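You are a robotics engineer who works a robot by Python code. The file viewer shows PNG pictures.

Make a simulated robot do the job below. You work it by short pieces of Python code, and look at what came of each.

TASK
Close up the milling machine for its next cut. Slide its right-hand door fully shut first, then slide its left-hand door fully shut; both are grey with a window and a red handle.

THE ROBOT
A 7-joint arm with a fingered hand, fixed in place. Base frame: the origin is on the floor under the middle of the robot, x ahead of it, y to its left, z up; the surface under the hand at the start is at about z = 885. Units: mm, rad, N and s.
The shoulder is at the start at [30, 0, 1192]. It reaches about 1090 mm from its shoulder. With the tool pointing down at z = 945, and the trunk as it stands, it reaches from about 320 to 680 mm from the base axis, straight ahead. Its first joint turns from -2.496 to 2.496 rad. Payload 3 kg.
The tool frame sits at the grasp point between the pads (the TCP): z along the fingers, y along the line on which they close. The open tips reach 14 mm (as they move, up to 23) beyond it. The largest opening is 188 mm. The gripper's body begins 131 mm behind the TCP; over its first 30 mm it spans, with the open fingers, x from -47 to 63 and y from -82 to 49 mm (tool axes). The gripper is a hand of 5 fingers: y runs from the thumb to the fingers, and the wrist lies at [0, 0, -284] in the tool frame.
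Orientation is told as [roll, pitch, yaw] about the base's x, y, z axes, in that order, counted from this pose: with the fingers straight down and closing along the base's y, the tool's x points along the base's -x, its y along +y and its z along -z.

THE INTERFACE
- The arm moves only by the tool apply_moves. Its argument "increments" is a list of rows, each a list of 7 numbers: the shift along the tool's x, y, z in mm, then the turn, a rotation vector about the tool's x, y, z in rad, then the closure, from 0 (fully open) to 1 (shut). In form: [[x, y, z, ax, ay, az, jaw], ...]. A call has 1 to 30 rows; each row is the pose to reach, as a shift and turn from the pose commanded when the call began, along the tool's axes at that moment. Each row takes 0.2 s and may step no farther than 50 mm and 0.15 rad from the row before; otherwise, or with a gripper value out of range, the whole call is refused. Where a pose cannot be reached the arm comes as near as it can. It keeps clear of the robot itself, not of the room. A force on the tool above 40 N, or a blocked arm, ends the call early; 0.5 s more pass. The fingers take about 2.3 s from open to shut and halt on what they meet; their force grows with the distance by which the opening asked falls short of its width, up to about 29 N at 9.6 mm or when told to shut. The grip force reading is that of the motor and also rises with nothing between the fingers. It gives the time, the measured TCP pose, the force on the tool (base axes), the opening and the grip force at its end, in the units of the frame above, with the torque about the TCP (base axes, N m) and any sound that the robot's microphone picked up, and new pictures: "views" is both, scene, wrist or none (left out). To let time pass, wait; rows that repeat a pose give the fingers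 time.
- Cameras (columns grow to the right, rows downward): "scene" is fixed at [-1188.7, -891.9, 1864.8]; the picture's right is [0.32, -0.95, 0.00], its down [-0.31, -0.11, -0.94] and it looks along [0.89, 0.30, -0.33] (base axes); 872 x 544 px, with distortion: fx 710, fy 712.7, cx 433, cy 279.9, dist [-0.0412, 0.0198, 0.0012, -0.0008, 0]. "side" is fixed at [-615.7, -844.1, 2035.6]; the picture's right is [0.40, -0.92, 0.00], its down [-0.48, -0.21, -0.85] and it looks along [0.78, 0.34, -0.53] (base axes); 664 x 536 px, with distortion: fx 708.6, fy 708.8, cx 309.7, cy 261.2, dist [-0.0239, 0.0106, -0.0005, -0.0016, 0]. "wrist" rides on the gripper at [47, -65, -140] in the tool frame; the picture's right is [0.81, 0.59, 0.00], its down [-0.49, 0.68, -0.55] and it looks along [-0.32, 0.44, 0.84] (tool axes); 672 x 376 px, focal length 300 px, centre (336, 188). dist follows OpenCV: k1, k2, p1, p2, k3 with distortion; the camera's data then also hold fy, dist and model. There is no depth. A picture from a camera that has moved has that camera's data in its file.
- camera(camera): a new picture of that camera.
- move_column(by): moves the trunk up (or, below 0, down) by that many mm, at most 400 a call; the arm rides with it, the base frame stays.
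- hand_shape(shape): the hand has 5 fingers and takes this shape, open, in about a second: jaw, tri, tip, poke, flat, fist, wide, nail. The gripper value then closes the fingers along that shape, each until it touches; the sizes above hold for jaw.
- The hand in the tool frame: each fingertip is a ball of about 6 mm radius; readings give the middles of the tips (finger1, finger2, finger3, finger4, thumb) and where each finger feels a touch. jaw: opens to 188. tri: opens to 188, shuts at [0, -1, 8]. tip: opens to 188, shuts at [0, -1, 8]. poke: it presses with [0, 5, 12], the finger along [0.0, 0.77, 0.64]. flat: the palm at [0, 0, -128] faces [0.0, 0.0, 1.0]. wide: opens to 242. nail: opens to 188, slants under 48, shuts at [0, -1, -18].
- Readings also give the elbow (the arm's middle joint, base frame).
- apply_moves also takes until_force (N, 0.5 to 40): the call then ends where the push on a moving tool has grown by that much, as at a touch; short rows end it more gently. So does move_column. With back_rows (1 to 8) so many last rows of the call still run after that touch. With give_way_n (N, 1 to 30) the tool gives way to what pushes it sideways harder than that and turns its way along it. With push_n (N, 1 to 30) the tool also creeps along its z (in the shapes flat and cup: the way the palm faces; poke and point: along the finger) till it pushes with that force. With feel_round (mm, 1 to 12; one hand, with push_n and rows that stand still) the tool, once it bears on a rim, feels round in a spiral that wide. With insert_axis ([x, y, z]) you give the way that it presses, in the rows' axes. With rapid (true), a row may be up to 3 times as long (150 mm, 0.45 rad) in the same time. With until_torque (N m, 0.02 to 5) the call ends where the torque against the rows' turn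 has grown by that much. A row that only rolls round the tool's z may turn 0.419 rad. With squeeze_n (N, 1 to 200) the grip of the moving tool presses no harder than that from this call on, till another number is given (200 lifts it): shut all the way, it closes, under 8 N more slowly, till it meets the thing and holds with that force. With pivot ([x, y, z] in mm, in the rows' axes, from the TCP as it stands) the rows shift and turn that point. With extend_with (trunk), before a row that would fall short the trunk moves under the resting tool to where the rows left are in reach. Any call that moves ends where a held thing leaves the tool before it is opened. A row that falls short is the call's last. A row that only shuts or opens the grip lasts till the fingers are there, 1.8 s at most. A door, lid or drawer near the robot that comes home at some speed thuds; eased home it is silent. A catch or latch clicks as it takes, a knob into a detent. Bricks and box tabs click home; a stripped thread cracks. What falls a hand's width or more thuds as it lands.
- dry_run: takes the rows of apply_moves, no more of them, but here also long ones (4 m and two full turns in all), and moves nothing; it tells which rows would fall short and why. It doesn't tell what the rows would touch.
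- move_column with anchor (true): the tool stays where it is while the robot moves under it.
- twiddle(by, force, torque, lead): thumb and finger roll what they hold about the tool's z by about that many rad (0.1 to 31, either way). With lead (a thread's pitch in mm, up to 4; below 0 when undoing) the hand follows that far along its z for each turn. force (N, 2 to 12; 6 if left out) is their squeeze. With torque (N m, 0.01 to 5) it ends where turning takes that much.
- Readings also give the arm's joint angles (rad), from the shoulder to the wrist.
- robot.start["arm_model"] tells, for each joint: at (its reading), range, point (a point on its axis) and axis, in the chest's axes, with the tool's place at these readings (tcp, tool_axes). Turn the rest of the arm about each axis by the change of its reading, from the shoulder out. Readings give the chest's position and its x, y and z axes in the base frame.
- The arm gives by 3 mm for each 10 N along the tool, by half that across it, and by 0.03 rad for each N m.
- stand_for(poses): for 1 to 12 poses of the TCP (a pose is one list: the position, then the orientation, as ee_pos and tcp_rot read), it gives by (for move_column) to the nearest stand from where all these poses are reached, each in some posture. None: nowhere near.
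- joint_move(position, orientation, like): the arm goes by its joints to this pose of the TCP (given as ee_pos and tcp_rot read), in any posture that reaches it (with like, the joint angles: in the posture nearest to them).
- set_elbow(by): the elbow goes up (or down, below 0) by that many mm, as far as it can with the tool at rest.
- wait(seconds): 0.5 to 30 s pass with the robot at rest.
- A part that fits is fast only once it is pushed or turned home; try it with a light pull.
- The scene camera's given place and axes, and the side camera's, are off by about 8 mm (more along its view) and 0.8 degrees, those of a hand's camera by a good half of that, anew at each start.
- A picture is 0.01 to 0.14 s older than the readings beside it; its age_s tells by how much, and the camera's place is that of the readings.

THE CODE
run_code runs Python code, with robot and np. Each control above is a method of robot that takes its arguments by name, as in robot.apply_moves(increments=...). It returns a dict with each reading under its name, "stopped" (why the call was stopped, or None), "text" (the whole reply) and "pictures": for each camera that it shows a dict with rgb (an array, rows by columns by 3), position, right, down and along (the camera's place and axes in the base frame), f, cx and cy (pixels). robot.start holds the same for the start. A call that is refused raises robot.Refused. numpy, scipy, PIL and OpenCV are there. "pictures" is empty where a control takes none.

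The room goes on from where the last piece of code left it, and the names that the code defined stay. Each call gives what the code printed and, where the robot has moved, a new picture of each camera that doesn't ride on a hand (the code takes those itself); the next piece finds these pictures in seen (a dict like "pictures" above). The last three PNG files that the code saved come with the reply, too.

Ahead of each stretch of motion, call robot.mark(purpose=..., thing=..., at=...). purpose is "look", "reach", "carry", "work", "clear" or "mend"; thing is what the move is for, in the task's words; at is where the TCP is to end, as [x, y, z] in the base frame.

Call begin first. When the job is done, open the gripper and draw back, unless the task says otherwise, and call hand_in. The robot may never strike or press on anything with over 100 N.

Request:
begin()

```text
The code runs in /workdir/runs/start0.
clock: 0.0
ee_pos: [563.4, -118.7, 1239.9]
tcp_rot: [0.0, 0.001, -0.001]
ft_force: [-1.0, 0.5, 0.2]
wrist_torque: [-0.01, 0.01, -0.03]
finger_gap: 188.0
grasp_force: 0.0
shape: jaw
fingertips: [[94.8, -30.1, 7.7], [58.8, 80.6, 8.6], [-59.1, 80.5, 7.3], [-95.3, -31.2, 7.9], [0.1, -100.3, 7.7]]
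joint angles: [0.031, 0.272, 0.119, 0.152, -0.164, 0.567, -1.798]
elbow: [364.9, -73.3, 1584.3]
trunk travel left (down, up): [-300.0, 190.0]
chest position: [0.1, 0.4, 1277.1]
chest axes: [[1.0, -0.0002, 0.0], [0.0002, 1.0, 0.0], [0.0, 0.0, 1.0]]
at 0 s; pictures: scene, side
```

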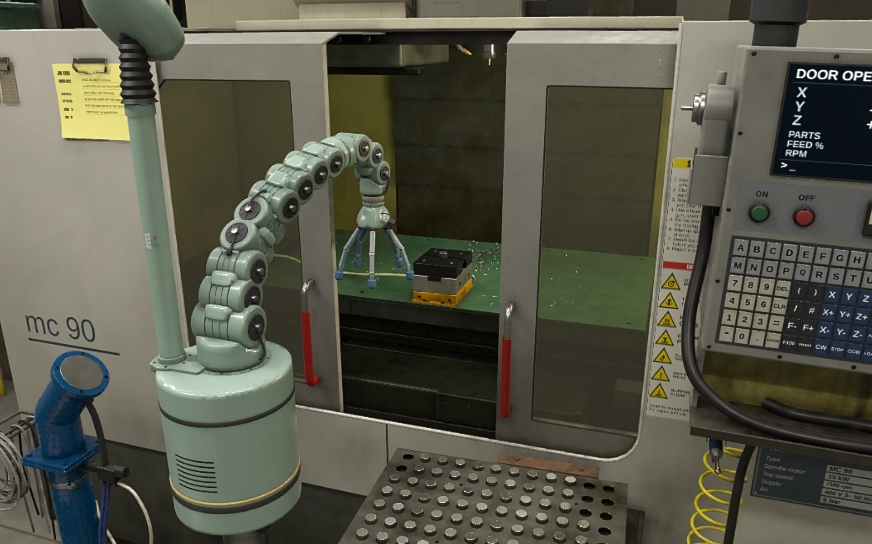

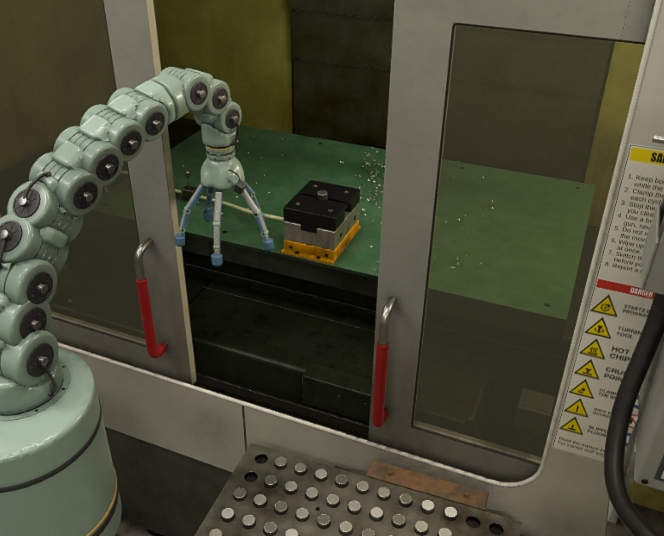

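```python
import json
from PIL import Image
S=robot.start
for k,v in S.items():
    if k!='pictures': print(k, v)
for n,p in S['pictures'].items():
    print(n,{k:(v if k!='rgb' else v.shape) for k,v in p.items()})
w=robot.camera(camera='wrist')
print(w['text'])
pw=w['pictures']['wrist']
print({k:(v if k!='rgb' else v.shape) for k,v in pw.items()})
Image.fromarray(pw['rgb']).resize((1344,752),Image.LANCZOS).save('w0.png')
Image.fromarray(S['pictures']['scene']['rgb']).resize((1744,1088),Image.LANCZOS).save('sc0.png')
Image.fromarray(S['pictures']['side']['rgb']).resize((1328,1072),Image.LANCZOS).save('sd0.png')
```

```text
stopped None
text clock: 0.0
ee_pos: [563.4, -118.7, 1239.9]
tcp_rot: [0.0, 0.001, -0.001]
ft_force: [-1.0, 0.5, 0.2]
wrist_torque: [-0.01, 0.01, -0.03]
finger_gap: 188.0
grasp_force: 0.0
shape: jaw
fingertips: [[94.8, -30.1, 7.7], [58.8, 80.6, 8.6], [-59.1, 80.5, 7.3], [-95.3, -31.2, 7.9], [0.1, -100.3, 7.7]]
joint angles: [0.031, 0.272, 0.119, 0.152, -0.164, 0.567, -1.798]
elbow: [364.9, -73.3, 1584.3]
trunk travel left (down, up): [-300.0, 190.0]
chest position: [0.1, 0.4, 1277.1]
chest axes: [[1.0, -0.0002, 0.0], [0.0002, 1.0, 0.0], [0.0, 0.0, 1.0]]
clock 0.0
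ee_pos [563.4, -118.7, 1239.9]
tcp_rot [0.0, 0.001, -0.001]
ft_force [-1.0, 0.5, 0.2]
wrist_torque [-0.01, 0.01, -0.03]
finger_gap 188.0
grasp_force 0.0
shape jaw
fingertips [[94.8, -30.1, 7.7], [58.8, 80.6, 8.6], [-59.1, 80.5, 7.3], [-95.3, -31.2, 7.9], [0.1, -100.3, 7.7]]
joint angles [0.031, 0.272, 0.119, 0.152, -0.164, 0.567, -1.798]
elbow [364.9, -73.3, 1584.3]
trunk travel left (down, up) [-300.0, 190.0]
chest position [0.1, 0.4, 1277.1]
chest axes [[1.0, -0.0002, 0.0], [0.0002, 1.0, 0.0], [0.0, 0.0, 1.0]]
arm_model {'at': [0.03054, 0.27192, 0.11938, 0.15184, -0.16406, 0.56741, -1.79821], 'range': [[-2.46091, 2.46091], [-0.41888, 0.64577], [-0.62832, 0.62832], [-0.29671, 0.64577], [-2.86234, 2.86234], [-0.68068, 0.68068], [-3.00197, 3.00197]], 'point': [[30.0, 0.0, -85.0], [77.6, -1.5, 110.2], [165.4, -11.4, 193.0], [365.3, -72.6, 308.7], [423.8, -86.1, 316.6], [563.5, -118.5, 247.2], [563.5, -118.5, 187.2]], 'axis': [[0.0, 0.0, -1.0], [0.0919, 2.9986, 0.0], [1.3696, -0.0419, -1.4568], [0.8076, 3.8637, 0.648], [0.9658, -0.2238, 0.1309], [0.6773, 2.9226, 0.0002], [-0.0002, 0.0001, -1.0]], 'slides': [False, False, False, False, False, False, False], 'tcp': [563.5, -118.5, -36.6], 'tool_axes': [[-1.0, 0.0003, 0.0002], [0.0003, 1.0, 0.0001], [-0.0002, 0.0001, -1.0]]}
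scene {'position': array([-1188.7,  -891.9,  1864.8]), 'right': array([ 0.3198, -0.9475,  0.    ]), 'down': array([-0.313 , -0.1056, -0.9439]), 'along': array([ 0.8943,  0.3018, -0.3304]), 'f': 710.0, 'cx': 433.0, 'cy': 279.9, 'fy': 712.7, 'dist': array([-0.0412,  0.0198,  0.0012, -0.0008,  0.    ]), 'model': 'radial', 'age_s': 0.037, 'rgb': (544, 872, 3)}
wrist {'position': array([ 516.1, -183.5, 1379.8]), 'right': array([-8.086e-01,  5.883e-01, -3.000e-04]), 'down': array([0.4929, 0.6779, 0.5456]), 'along': array([ 0.3212,  0.441 , -0.8381]), 'f': 299.5, 'cx': 336.0, 'cy': 188.0, 'age_s': 0.039, 'rgb': (376, 672, 3)}
side {'position': array([-615.7, -844.1, 2035.6]), 'right': array([ 0.4012, -0.916 ,  0.    ]), 'down': array([-0.4847, -0.2122, -0.8486]), 'along': array([ 0.7773,  0.3404, -0.5291]), 'f': 708.6, 'cx': 309.7, 'cy': 261.2, 'fy': 708.8, 'dist': array([-0.0239,  0.0106, -0.0005, -0.0016,  0.    ]), 'model': 'radial', 'age_s': 0.031, 'rgb': (536, 664, 3)}
taken
{'position': array([ 516.1, -183.5, 1379.8]), 'right': array([-8.086e-01,  5.883e-01, -3.000e-04]), 'down': array([0.4929, 0.6779, 0.5456]), 'along': array([ 0.3212,  0.441 , -0.8381]), 'f': 299.5, 'cx': 336.0, 'cy': 188.0, 'age_s': 0.039, 'rgb': (376, 672, 3)}
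at 0 s; pictures: w0.png, sc0.png, sd0.png
```

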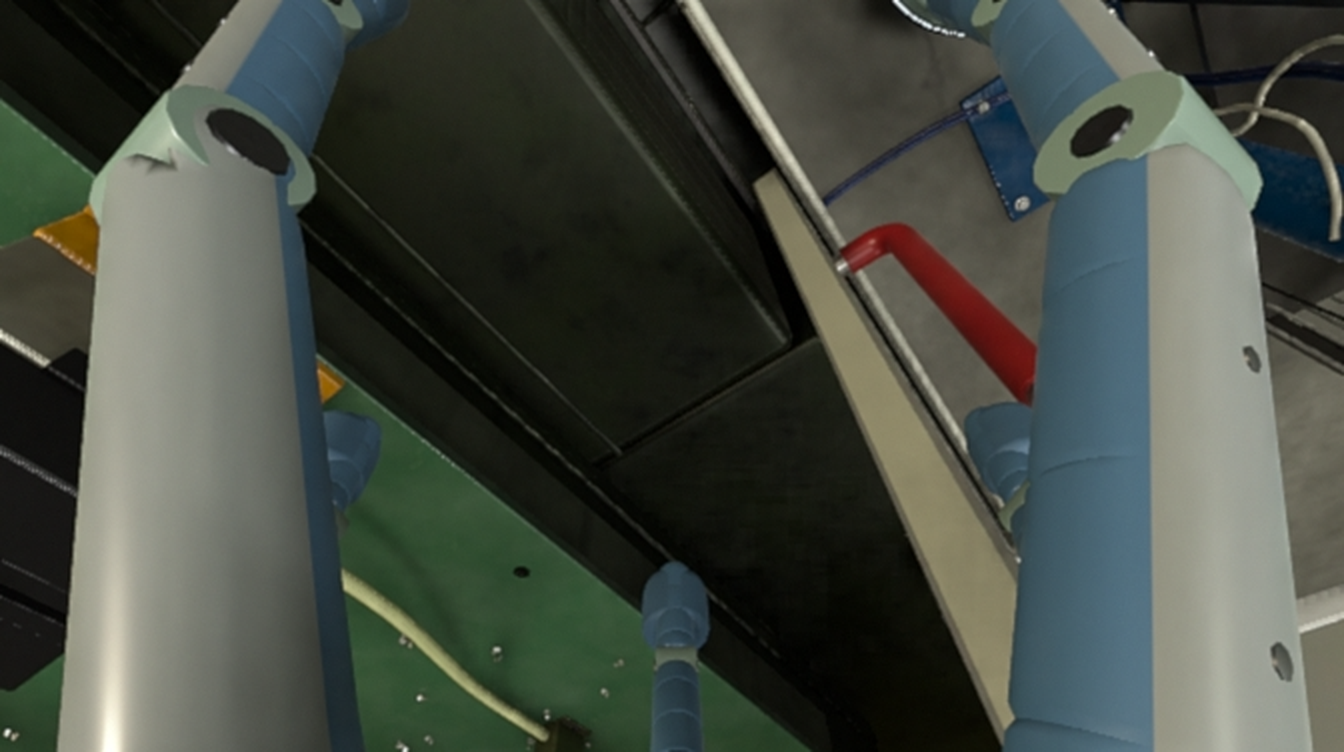

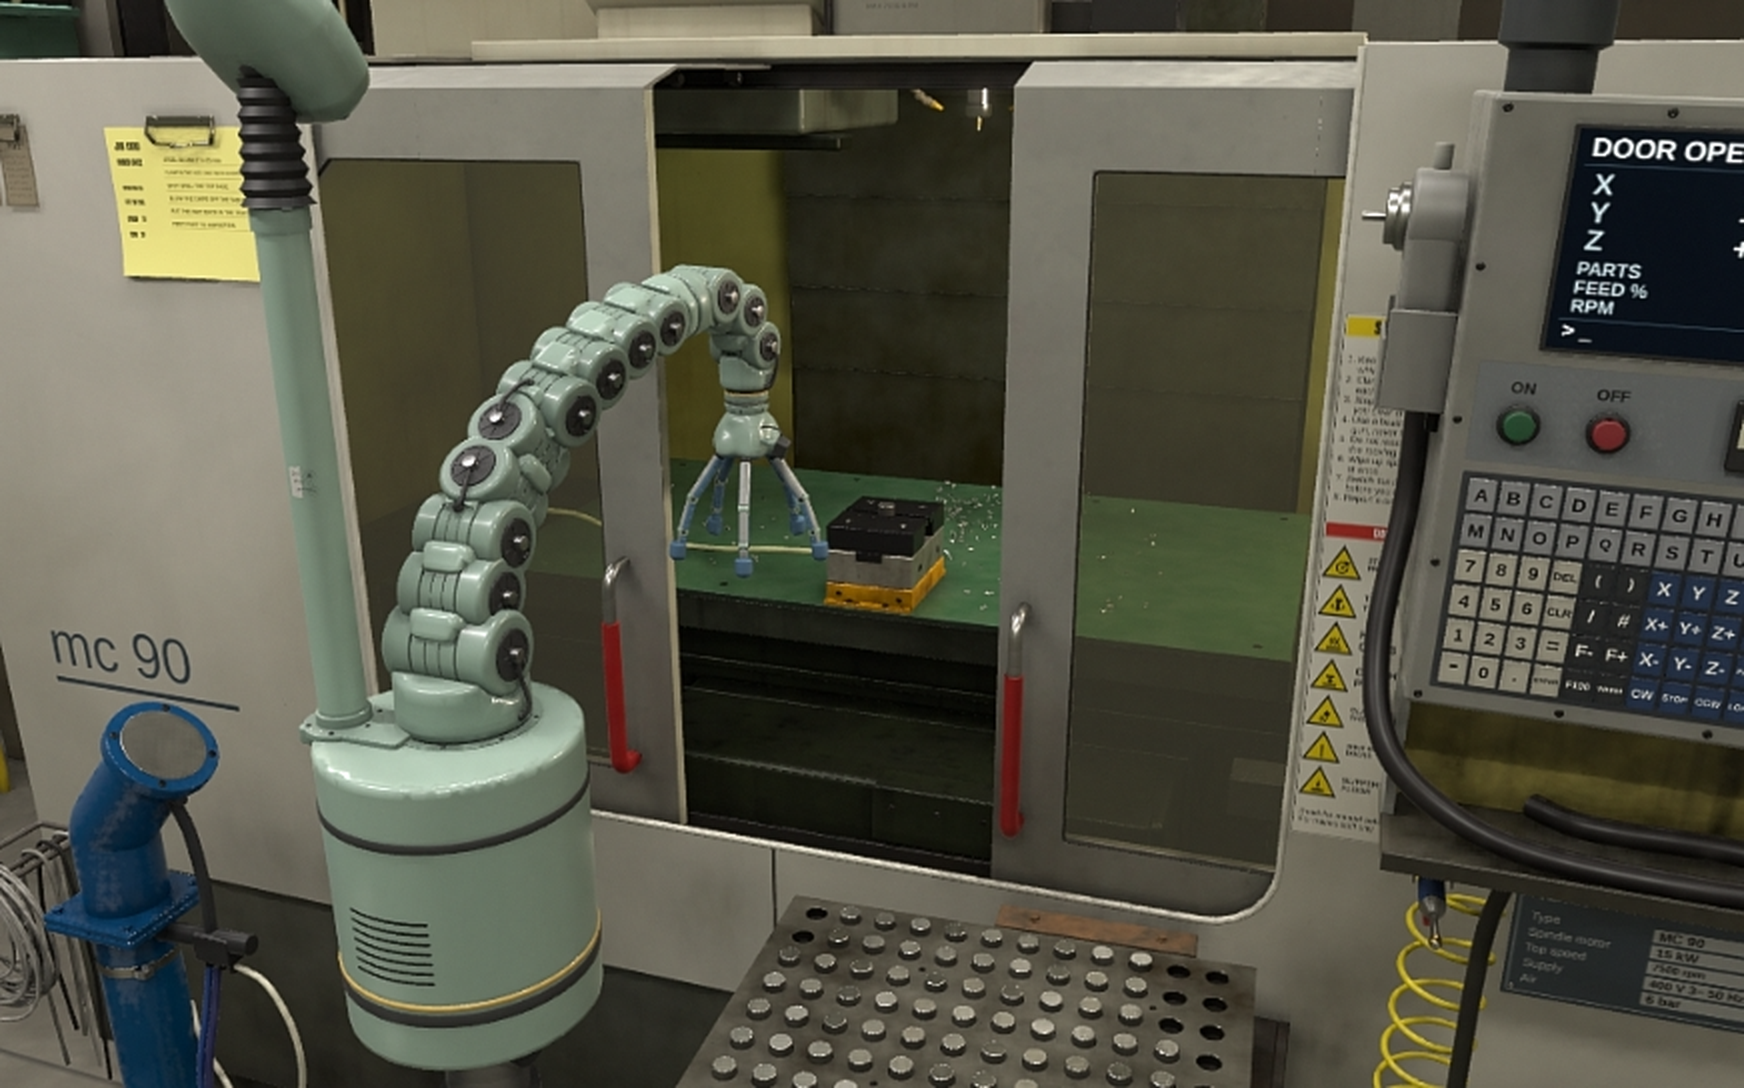

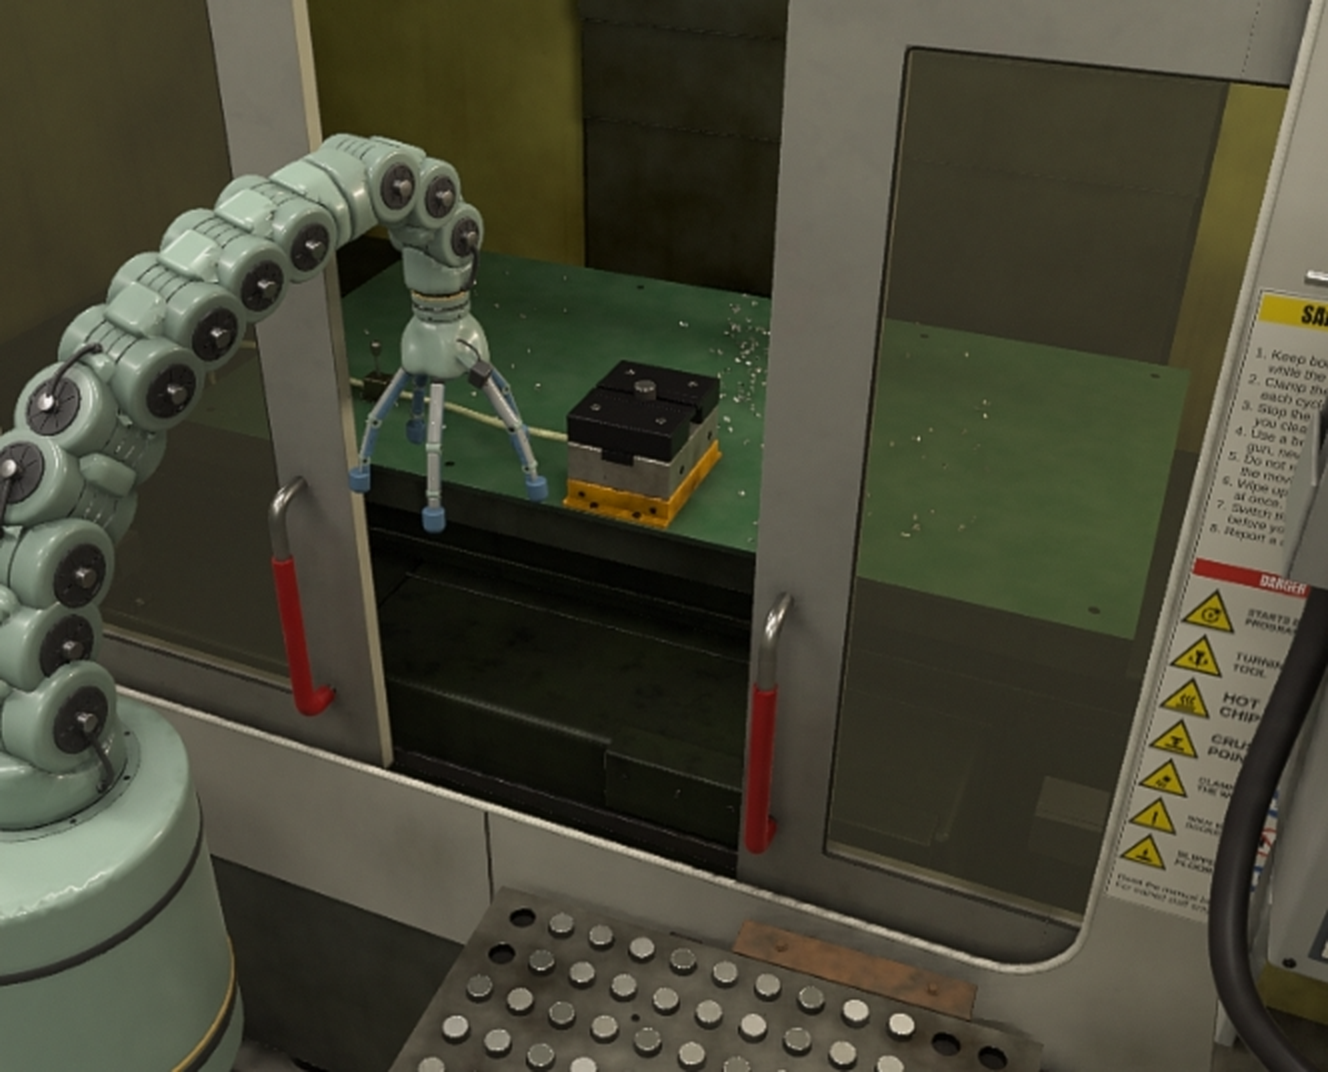

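```python
import cv2
from scipy.spatial.transform import Rotation as Rot
from PIL import ImageDraw
def Kd(p):
    return np.array([[p['f'],0,p['cx']],[0,p.get('fy',p['f']),p['cy']],[0,0,1.]]), np.array(p.get('dist',np.zeros(5)),float)
def Rc(p):
    R=np.array([p['right'],p['down'],p['along']],float)
    u,_,v=np.linalg.svd(R); return u@v
def ray(p,uv):
    K,d=Kd(p)
    n=cv2.undistortPoints(np.array([[uv]],float),K,d)[0,0]
    r=Rc(p).T@np.array([n[0],n[1],1.]); return np.array(p['position'],float), r/np.linalg.norm(r)
def proj(p,X):
    K,d=Kd(p); X=np.atleast_2d(np.array(X,float))
    Xc=(X-np.array(p['position']))@Rc(p).T
    return cv2.projectPoints(Xc,np.zeros(3),np.zeros(3),K,d)[0][:,0]
def tri(obs):
    A=np.zeros((3,3));b=np.zeros(3);rs=[]
    for p,uv in obs:
        o,r=ray(p,uv);M=np.eye(3)-np.outer(r,r);A+=M;b+=M@o;rs.append((o,M))
    X=np.linalg.solve(A,b)
    return X,[round(float(np.linalg.norm(M@(X-o))),1) for o,M in rs]
def onplane(p,uv,ax,val):
    o,r=ray(p,uv);return o+r*(val-o[ax])/r[ax]
def crop(p,box,s,step=10):
    im=Image.fromarray(p['rgb']).crop(box).resize(((box[2]-box[0])*s,(box[3]-box[1])*s),Image.BICUBIC)
    d=ImageDraw.Draw(im)
    for u in range((box[0]//step+1)*step,box[2],step):
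        x=(u-box[0]+.5)*s; d.line([(x,0),(x,6)],fill='yellow'); d.text((x-8,8),str(u),fill='yellow')
    for v in range((box[1]//step+1)*step,box[3],step):
        y=(v-box[1]+.5)*s; d.line([(0,y),(6,y)],fill='yellow'); d.text((8,y-5),str(v),fill='yellow')
    return im
def hcat(ims):
    W=sum(i.width for i in ims);H=max(i.height for i in ims);o=Image.new('RGB',(W,H));x=0
    for i in ims:o.paste(i,(x,0));x+=i.width
    return o
sc=S['pictures']['scene'];sd=S['pictures']['side'];pw0=pw
hcat([crop(sc,(285,240,425,420),5),crop(sd,(125,205,285,395),5)]).save('a.png')
hcat([crop(sc,(475,285,555,455),6),crop(sd,(350,285,430,455),6)]).save('b.png')
R0=np.diag([-1.,1,-1])
tips=np.array(S['fingertips'])@R0.T+np.array(S['ee_pos'])
print(tips)
for p in (sc,sd,pw): print(proj(p,tips).round(1))
```

```text
[[ 468.6 -148.8 1232.2]
 [ 504.6  -38.1 1231.3]
 [ 622.5  -38.2 1232.6]
 [ 658.7 -149.9 1232. ]
 [ 563.3 -219.  1232.2]]
[[368.5 279.8]
 [337.2 271.9]
 [354.9 259.3]
 [394.8 259.6]
 [405.3 271.8]]
[[214.6 265.3]
 [179.4 247. ]
 [206.7 222.9]
 [256.2 225.5]
 [264.3 251. ]]
[[478.5  -6.6]
 [489.7 207.2]
 [335.3 283.4]
 [181.  208.2]
 [192.6  -9.7]]
at 0 s; pictures: a.png, b.png
```

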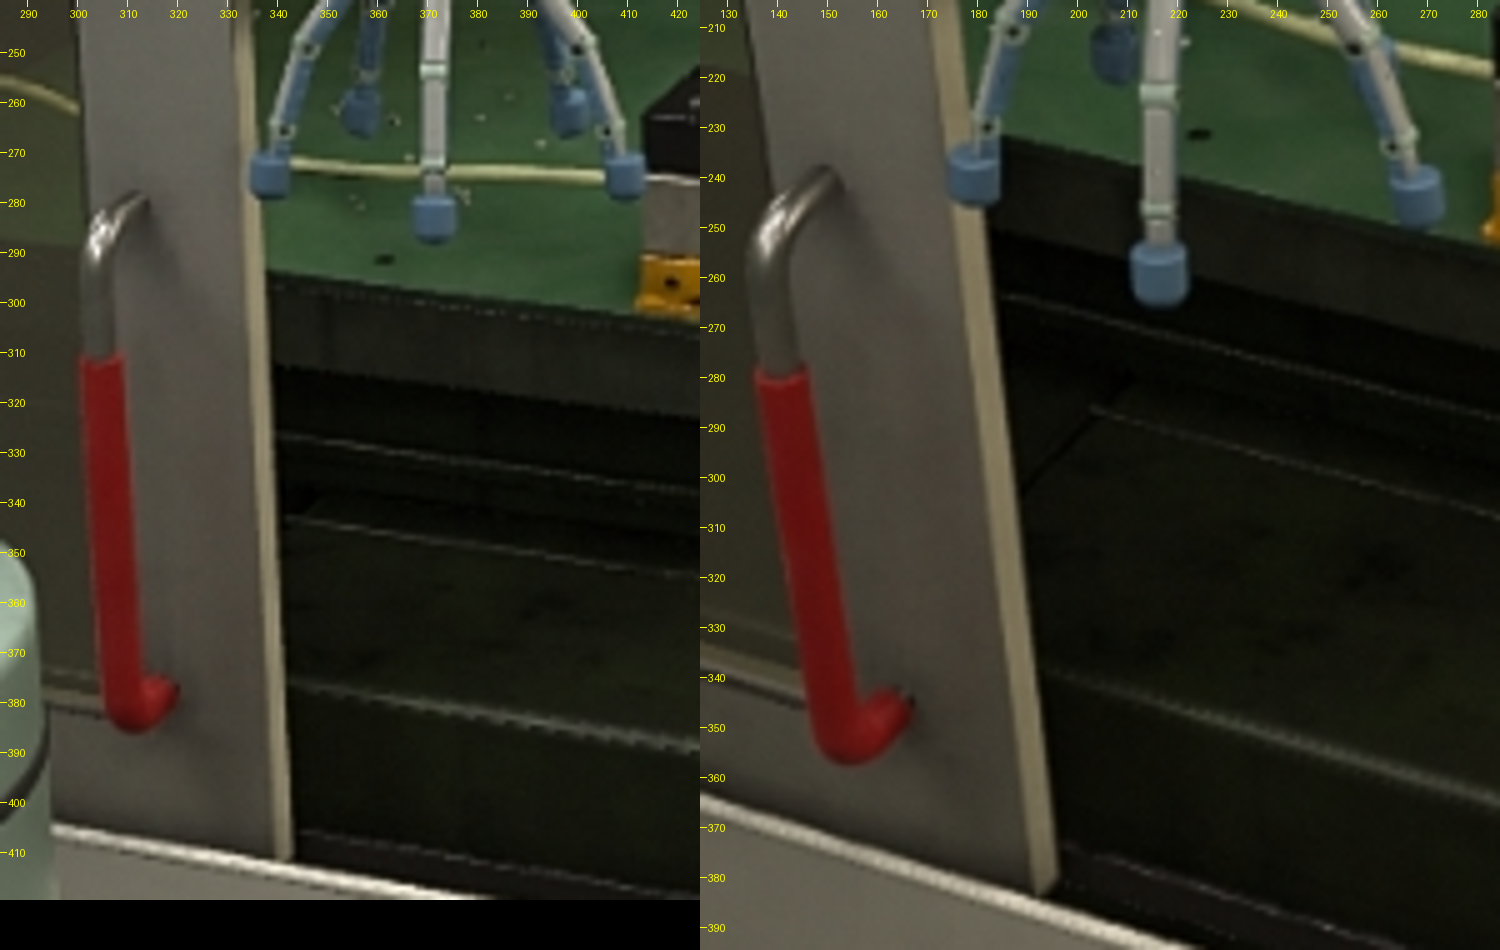

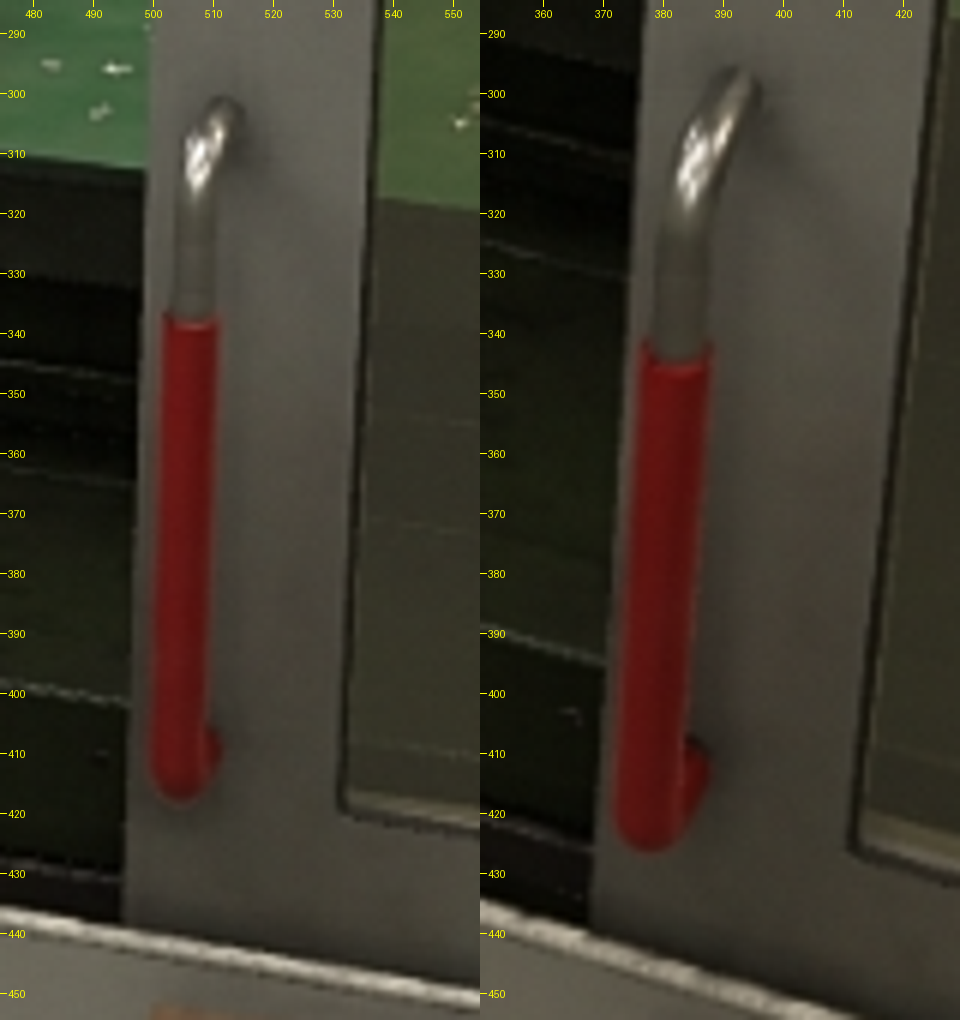

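```python
from scipy.optimize import least_squares
def adj(p,rv,dp=(0,0,0)):
    q=dict(p);R=Rot.from_rotvec(rv).as_matrix()
    for k in ('right','down','along'): q[k]=R@np.array(p[k])
    q['position']=np.array(p['position'])+np.array(dp)
    return q
osc=np.array([(371.3,283),(338.7,274.5),(356.8,262),(398.3,262),(409.3,274.5)])
osd=np.array([(216.3,259),(179.3,240),(207.5,215.3),(np.nan,np.nan),(267.8,243.7)])
c=np.array(S['ee_pos'])
rad=tips-c;rad[:,2]=0;rad/=np.linalg.norm(rad,axis=1)[:,None]
pts={'L_redtop':((304.8,311),(140.7,279)),'L_topfoot':((312,280),(149.5,240.5)),'L_botfoot':((317,378),(164,346)),'L_botcorner':((310.5,381.5),(153.5,351.5)),
'R_redtop':((506.3,337.3),(382,343)),'R_topfoot':((512,303.5),(392.5,299)),'R_botcorner':((504.3,413),(377.5,420.5)),'R_botfoot':((507.5,409),(383.5,412)),
'Rwin_bl':((531.3,419),(411.7,426)),'Rwin_tl':((547.5,86),(453,23)),'seam':((386.5,425),(242.5,406)),'tray_bl':((397,448),(250,443.5)),'wood_r':((598,467.5),(487,493)),'wood_l':((500,452.5),(372,461.5))}
def f(x):
    P=tips+rad*x[6]+np.array([0,0,5.])
    a=adj(sc,x[:3]);b=adj(sd,x[3:6])
    r=[(proj(a,P)-osc).ravel(),np.nan_to_num(proj(b,P)-osd).ravel(),x[:6]/0.01]
    for k,(u,v) in pts.items():
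        X,_=tri([(a,u),(b,v)]); r.append(proj(a,X)[0]-u); r.append(proj(b,X)[0]-v)
    return np.concatenate(r)
r=least_squares(f,np.zeros(7));print(r.x,np.abs(r.fun).max())
sc1=adj(sc,r.x[:3]);sd1=adj(sd,r.x[3:6])
for k,(u,v) in pts.items():
    X,e=tri([(sc1,u),(sd1,v)]);X0,e0=tri([(sc,u),(sd,v)]);print(k,X.round(),e,X0.round(),e0)
print(tri([(sc1,pts['L_botcorner'][0]),(sd1,pts['L_botcorner'][1]),(pw0,(447,120))]))
print(tri([(sc1,pts['L_botfoot'][0]),(sd1,pts['L_botfoot'][1]),(pw0,(422,132))]))
Image.fromarray(np.clip((pw0['rgb']/255.)**0.6*255,0,255).astype('uint8')).resize((1344,752),Image.LANCZOS).save('w0.png')
crop(pw0,(360,60,540,300),4).save('a.png')
```

```text
[ 4.04989512e-03 -5.04508368e-03  3.54035009e-03 -3.31786722e-04
  8.30861715e-03  1.22477239e-03  3.76667506e+00] 0.830861714552552
L_redtop [ 466.   58. 1130.] [0.1, 0.1] [ 524.   91. 1095.] [8.1, 8.1]
L_topfoot [ 514.   56. 1207.] [0.2, 0.2] [ 576.   89. 1175.] [8.4, 8.4]
L_botfoot [514.  59. 897.] [0.7, 0.7] [582.  95. 847.] [7.4, 7.4]
L_botcorner [480.  64. 902.] [1.4, 1.4] [543.  99. 855.] [9.4, 9.4]
R_redtop [ 466. -525. 1130.] [0.1, 0.1] [ 534. -514. 1090.] [4.9, 4.9]
R_topfoot [ 520. -525. 1204.] [0.0, 0.0] [ 594. -513. 1164.] [5.1, 5.1]
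R_botcorner [ 474. -525.  906.] [0.3, 0.3] [ 544. -514.  854.] [5.4, 5.4]
R_botfoot [ 512. -526.  898.] [0.4, 0.4] [ 586. -514.  844.] [4.9, 4.9]
Rwin_bl [ 517. -592.  876.] [0.3, 0.3] [ 592. -584.  820.] [4.6, 4.6]
Rwin_tl [ 522. -591. 1755.] [0.4, 0.4] [ 626. -575. 1739.] [5.4, 5.4]
seam [ 502. -167.  787.] [0.8, 0.8] [ 573. -139.  729.] [7.8, 7.8]
tray_bl [ 402. -240.  783.] [0.4, 0.4] [ 465. -217.  729.] [6.7, 6.7]
wood_r [ 476. -782.  788.] [0.7, 0.7] [ 547. -784.  729.] [4.8, 4.8]
wood_l [ 456. -522.  793.] [1.2, 1.2] [ 526. -511.  735.] [3.9, 3.9]
(array([472.85489025,  61.32142644, 907.35229222]), [3.1, 1.3, 3.0])
(array([515.13356929,  61.47729192, 896.21691363]), [1.0, 2.3, 3.2])
at 0 s; pictures: w0.png, a.png
```

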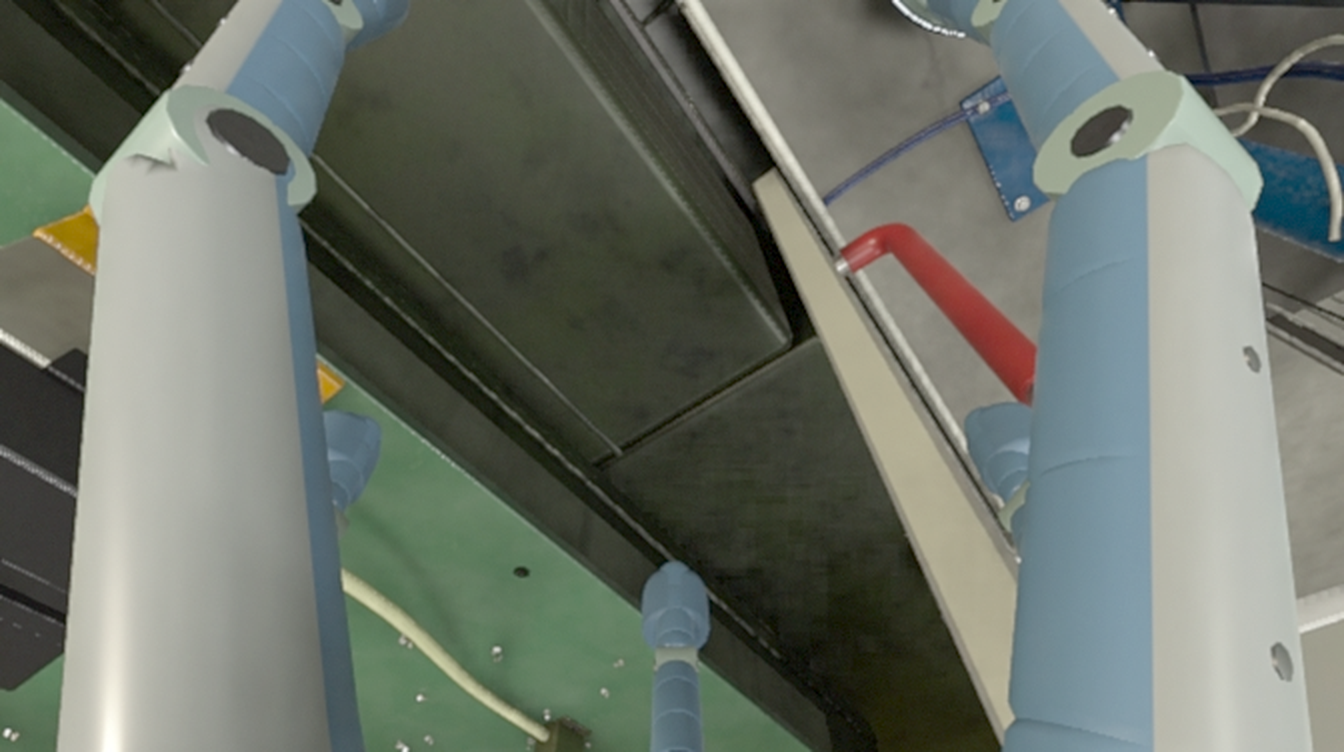

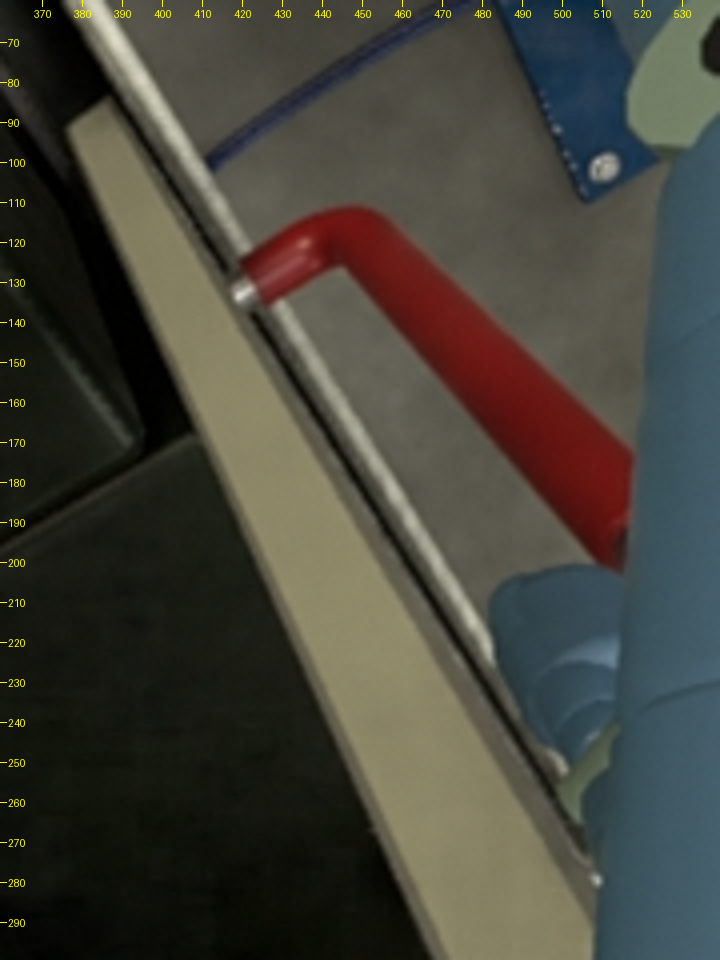

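```python
for n,p,uv in [('Ledge',sc1,(335.5,340)),('Ledge',sd1,(184,300)),('Redge',sc1,(497.5,350)),('Redge',sd1,(373,360)),('frameR',sc1,(648,330)),('frameL',sc1,(168,190))]:
    print(n,onplane(p,uv,0,518).round())
def Rw(rpy): return Rot.from_euler('xyz',rpy).as_matrix()@R0
def rows_from(p0,Rs,poses):
    out=[]
    for p,R,j in poses:
        out.append([*(Rs.T@(np.array(p,float)-p0)),*Rot.from_matrix(Rs.T@R).as_rotvec(),float(j)])
    return [[float(x) for x in r] for r in out]
p0=np.array(S['ee_pos']);Rs=Rw(S['tcp_rot'])
for tilt in (90,75,60,45):
    R=Rw([0,-np.radians(tilt),0])
    for nm,P in (('R',[[400,-525,1080],[468,-525,1080],[468,-200,1080],[400,-200,1080]]),('L',[[400,58,1080],[468,58,1080],[468,-135,1080],[400,-135,1080]])):
        r=robot.stand_for(poses=[[*p,0,-np.radians(tilt),0] for p in P])
        print(tilt,nm,r['text'])
R=Rw([0,-np.radians(65),0])
r=robot.dry_run(increments=rows_from(p0,Rs,[([420,-330,1170],Rw([0,-.6,0]),.6),([400,-525,1110],R,.6),([468,-525,1080],R,.6),([468,-200,1080],R,.6),([400,-200,1110],R,.6),([400,58,1110],R,.6),([468,58,1080],R,.6),([468,-135,1080],R,.6)]))
print(r)
```

```text
Ledge [ 518.   -7. 1028.]
Ledge [ 518.  -17. 1058.]
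Redge [ 518. -491. 1067.]
Redge [ 518. -492. 1034.]
frameR [ 518. -872. 1176.]
frameL [ 518.  525. 1437.]
90 R by: 0.0
90 L by: None
75 R by: 100.0
75 L by: None
60 R by: -300.0
60 L by: None
45 R by: -200.0
45 L by: None
{'stopped': None, 'text': 'would fall short: row 2, 3, 4, 5, 6, 7, 8 (row 2: joint 3, 7 at its end (1 is at the shoulder); short by 123.0 mm and 0.314 rad; the last pose is in reach with the trunk moved by 150.0 mm; with extend_with the robot looks for a place from which the rows are in reach)\nfingertips at the last pose, as now bent (base frame): [[435.0, -166.0, 991.0], [451.0, -54.0, 1023.0], [500.0, -54.0, 1130.0], [516.0, -166.0, 1163.0], [476.0, -235.0, 1077.0]]', 'would fall short': 'row 2, 3, 4, 5, 6, 7, 8 (row 2: joint 3, 7 at its end (1 is at the shoulder); short by 123.0 mm and 0.314 rad; the last pose is in reach with the trunk moved by 150.0 mm; with extend_with the robot looks for a place from which the rows are in reach)', 'fingertips at the last pose, as now bent (base frame)': [[435.0, -166.0, 991.0], [451.0, -54.0, 1023.0], [500.0, -54.0, 1130.0], [516.0, -166.0, 1163.0], [476.0, -235.0, 1077.0]], 'pictures': {}}
at 0 s; pictures: scene, side
```

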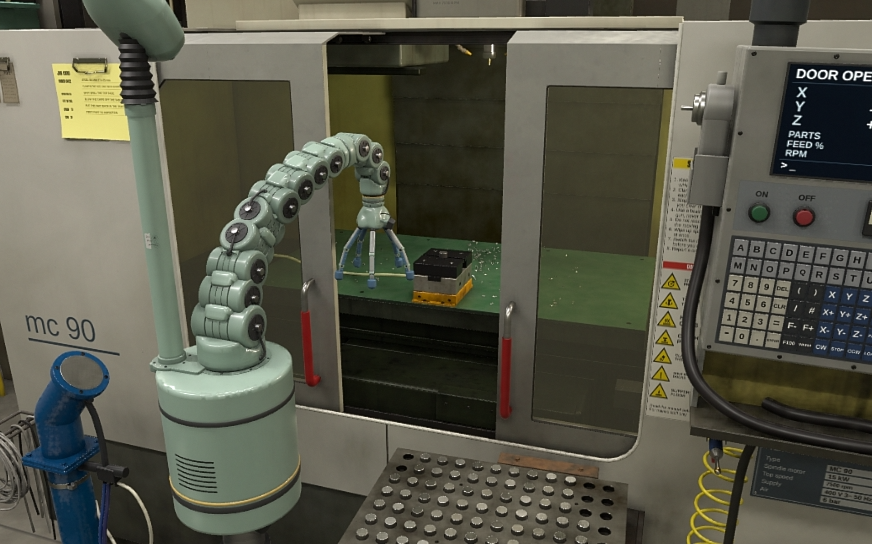

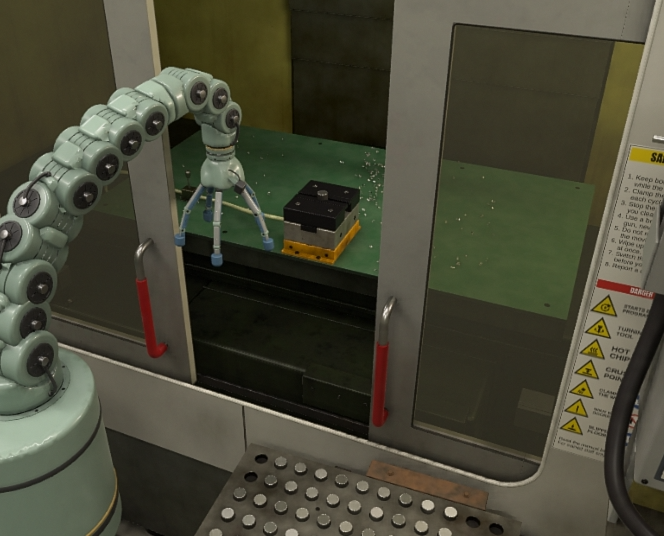

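```python
AM=S['arm_model'];lo=np.array(AM['range'])[:,0];hi=np.array(AM['range'])[:,1];q0=np.array(AM['at'])
def rx(a):c,s=np.cos(a),np.sin(a);return np.array([[1,0,0],[0,c,-s],[0,s,c]])
def ry(a):c,s=np.cos(a),np.sin(a);return np.array([[c,0,s],[0,1,0],[-s,0,c]])
def rz(a):c,s=np.cos(a),np.sin(a);return np.array([[c,-s,0],[s,c,0],[0,0,1]])
L=60.6;Roff=np.eye(3)
def fk(q,h=1277.1):
    p=np.array([30.,0,h]);R=rz(-q[0]);P=[p]
    for i in range(3): R=R@ry(q[1]);p=p+L*R[:,2];P.append(p)
    for i in range(2): R=R@rx(q[2]);p=p+L*R[:,2];P.append(p)
    for i in range(4): R=R@ry(q[3]);p=p+L*R[:,2];P.append(p)
    R=R@rz(q[4]);p=p+56.4*R[:,2];P.append(p)
    for i in range(3): R=R@ry(q[5]);p=p+(L if i<2 else 60)*R[:,2];P.append(p)
    R=R@rz(q[6]);p=p+223.8*R[:,2];P.append(p)
    return p,R@Roff,np.array(P)
p,R,P=fk(q0);print((P-[0,0,1277.1]).round(1));print(R.T@R0)
Roff=R.T@np.array(AM['tool_axes']).T
print(Rot.from_matrix(Roff).as_rotvec())
im=Image.fromarray(sc['rgb']).resize((1744,1088));d=ImageDraw.Draw(im)
for u,v in proj(sc1,P)*2+.5: d.ellipse([u-4,v-4,u+4,v+4],fill='red')
im.save('a.png')
for y in (58,-135):
  for x in (468,420):
    print(x,y,[(t,robot.stand_for(poses=[[x,y,1100,0,-np.radians(t),0]])['text']) for t in (30,45,60,75,90)])
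```

```text
[[ 3.000e+01  0.000e+00  0.000e+00]
 [ 4.630e+01 -5.000e-01  5.840e+01]
 [ 7.760e+01 -1.500e+00  1.102e+02]
 [ 1.217e+02 -2.800e+00  1.518e+02]
 [ 1.653e+02 -1.140e+01  1.930e+02]
 [ 2.077e+02 -2.700e+01  2.333e+02]
 [ 2.559e+02 -4.260e+01  2.666e+02]
 [ 3.088e+02 -5.790e+01  2.919e+02]
 [ 3.652e+02 -7.250e+01  3.087e+02]
 [ 4.237e+02 -8.610e+01  3.166e+02]
 [ 4.782e+02 -9.870e+01  3.240e+02]
 [ 5.317e+02 -1.111e+02  2.985e+02]
 [ 5.634e+02 -1.185e+02  2.474e+02]
 [ 5.634e+02 -1.184e+02  1.874e+02]
 [ 5.635e+02 -1.184e+02 -3.640e+01]]
[[ 2.74468605e-04 -9.99999954e-01  1.32491671e-04]
 [ 9.99999950e-01  2.74489185e-04  1.55335655e-04]
 [-1.55372015e-04  1.32449029e-04  9.99999979e-01]]
[-2.53548279e-04  3.04632493e-04  1.57082185e+00]
468 58 [(30, 'by: -100.0'), (45, 'by: -200.0'), (60, 'by: None'), (75, 'by: None'), (90, 'by: None')]
420 58 [(30, 'by: -200.0'), (45, 'by: -300.0'), (60, 'by: None'), (75, 'by: None'), (90, 'by: None')]
468 -135 [(30, 'by: 0.0'), (45, 'by: -200.0'), (60, 'by: -300.0'), (75, 'by: 100.0'), (90, 'by: 100.0')]
420 -135 [(30, 'by: -100.0'), (45, 'by: -300.0'), (60, 'by: None'), (75, 'by: None'), (90, 'by: None')]
at 0 s; pictures: scene, side, a.png
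```

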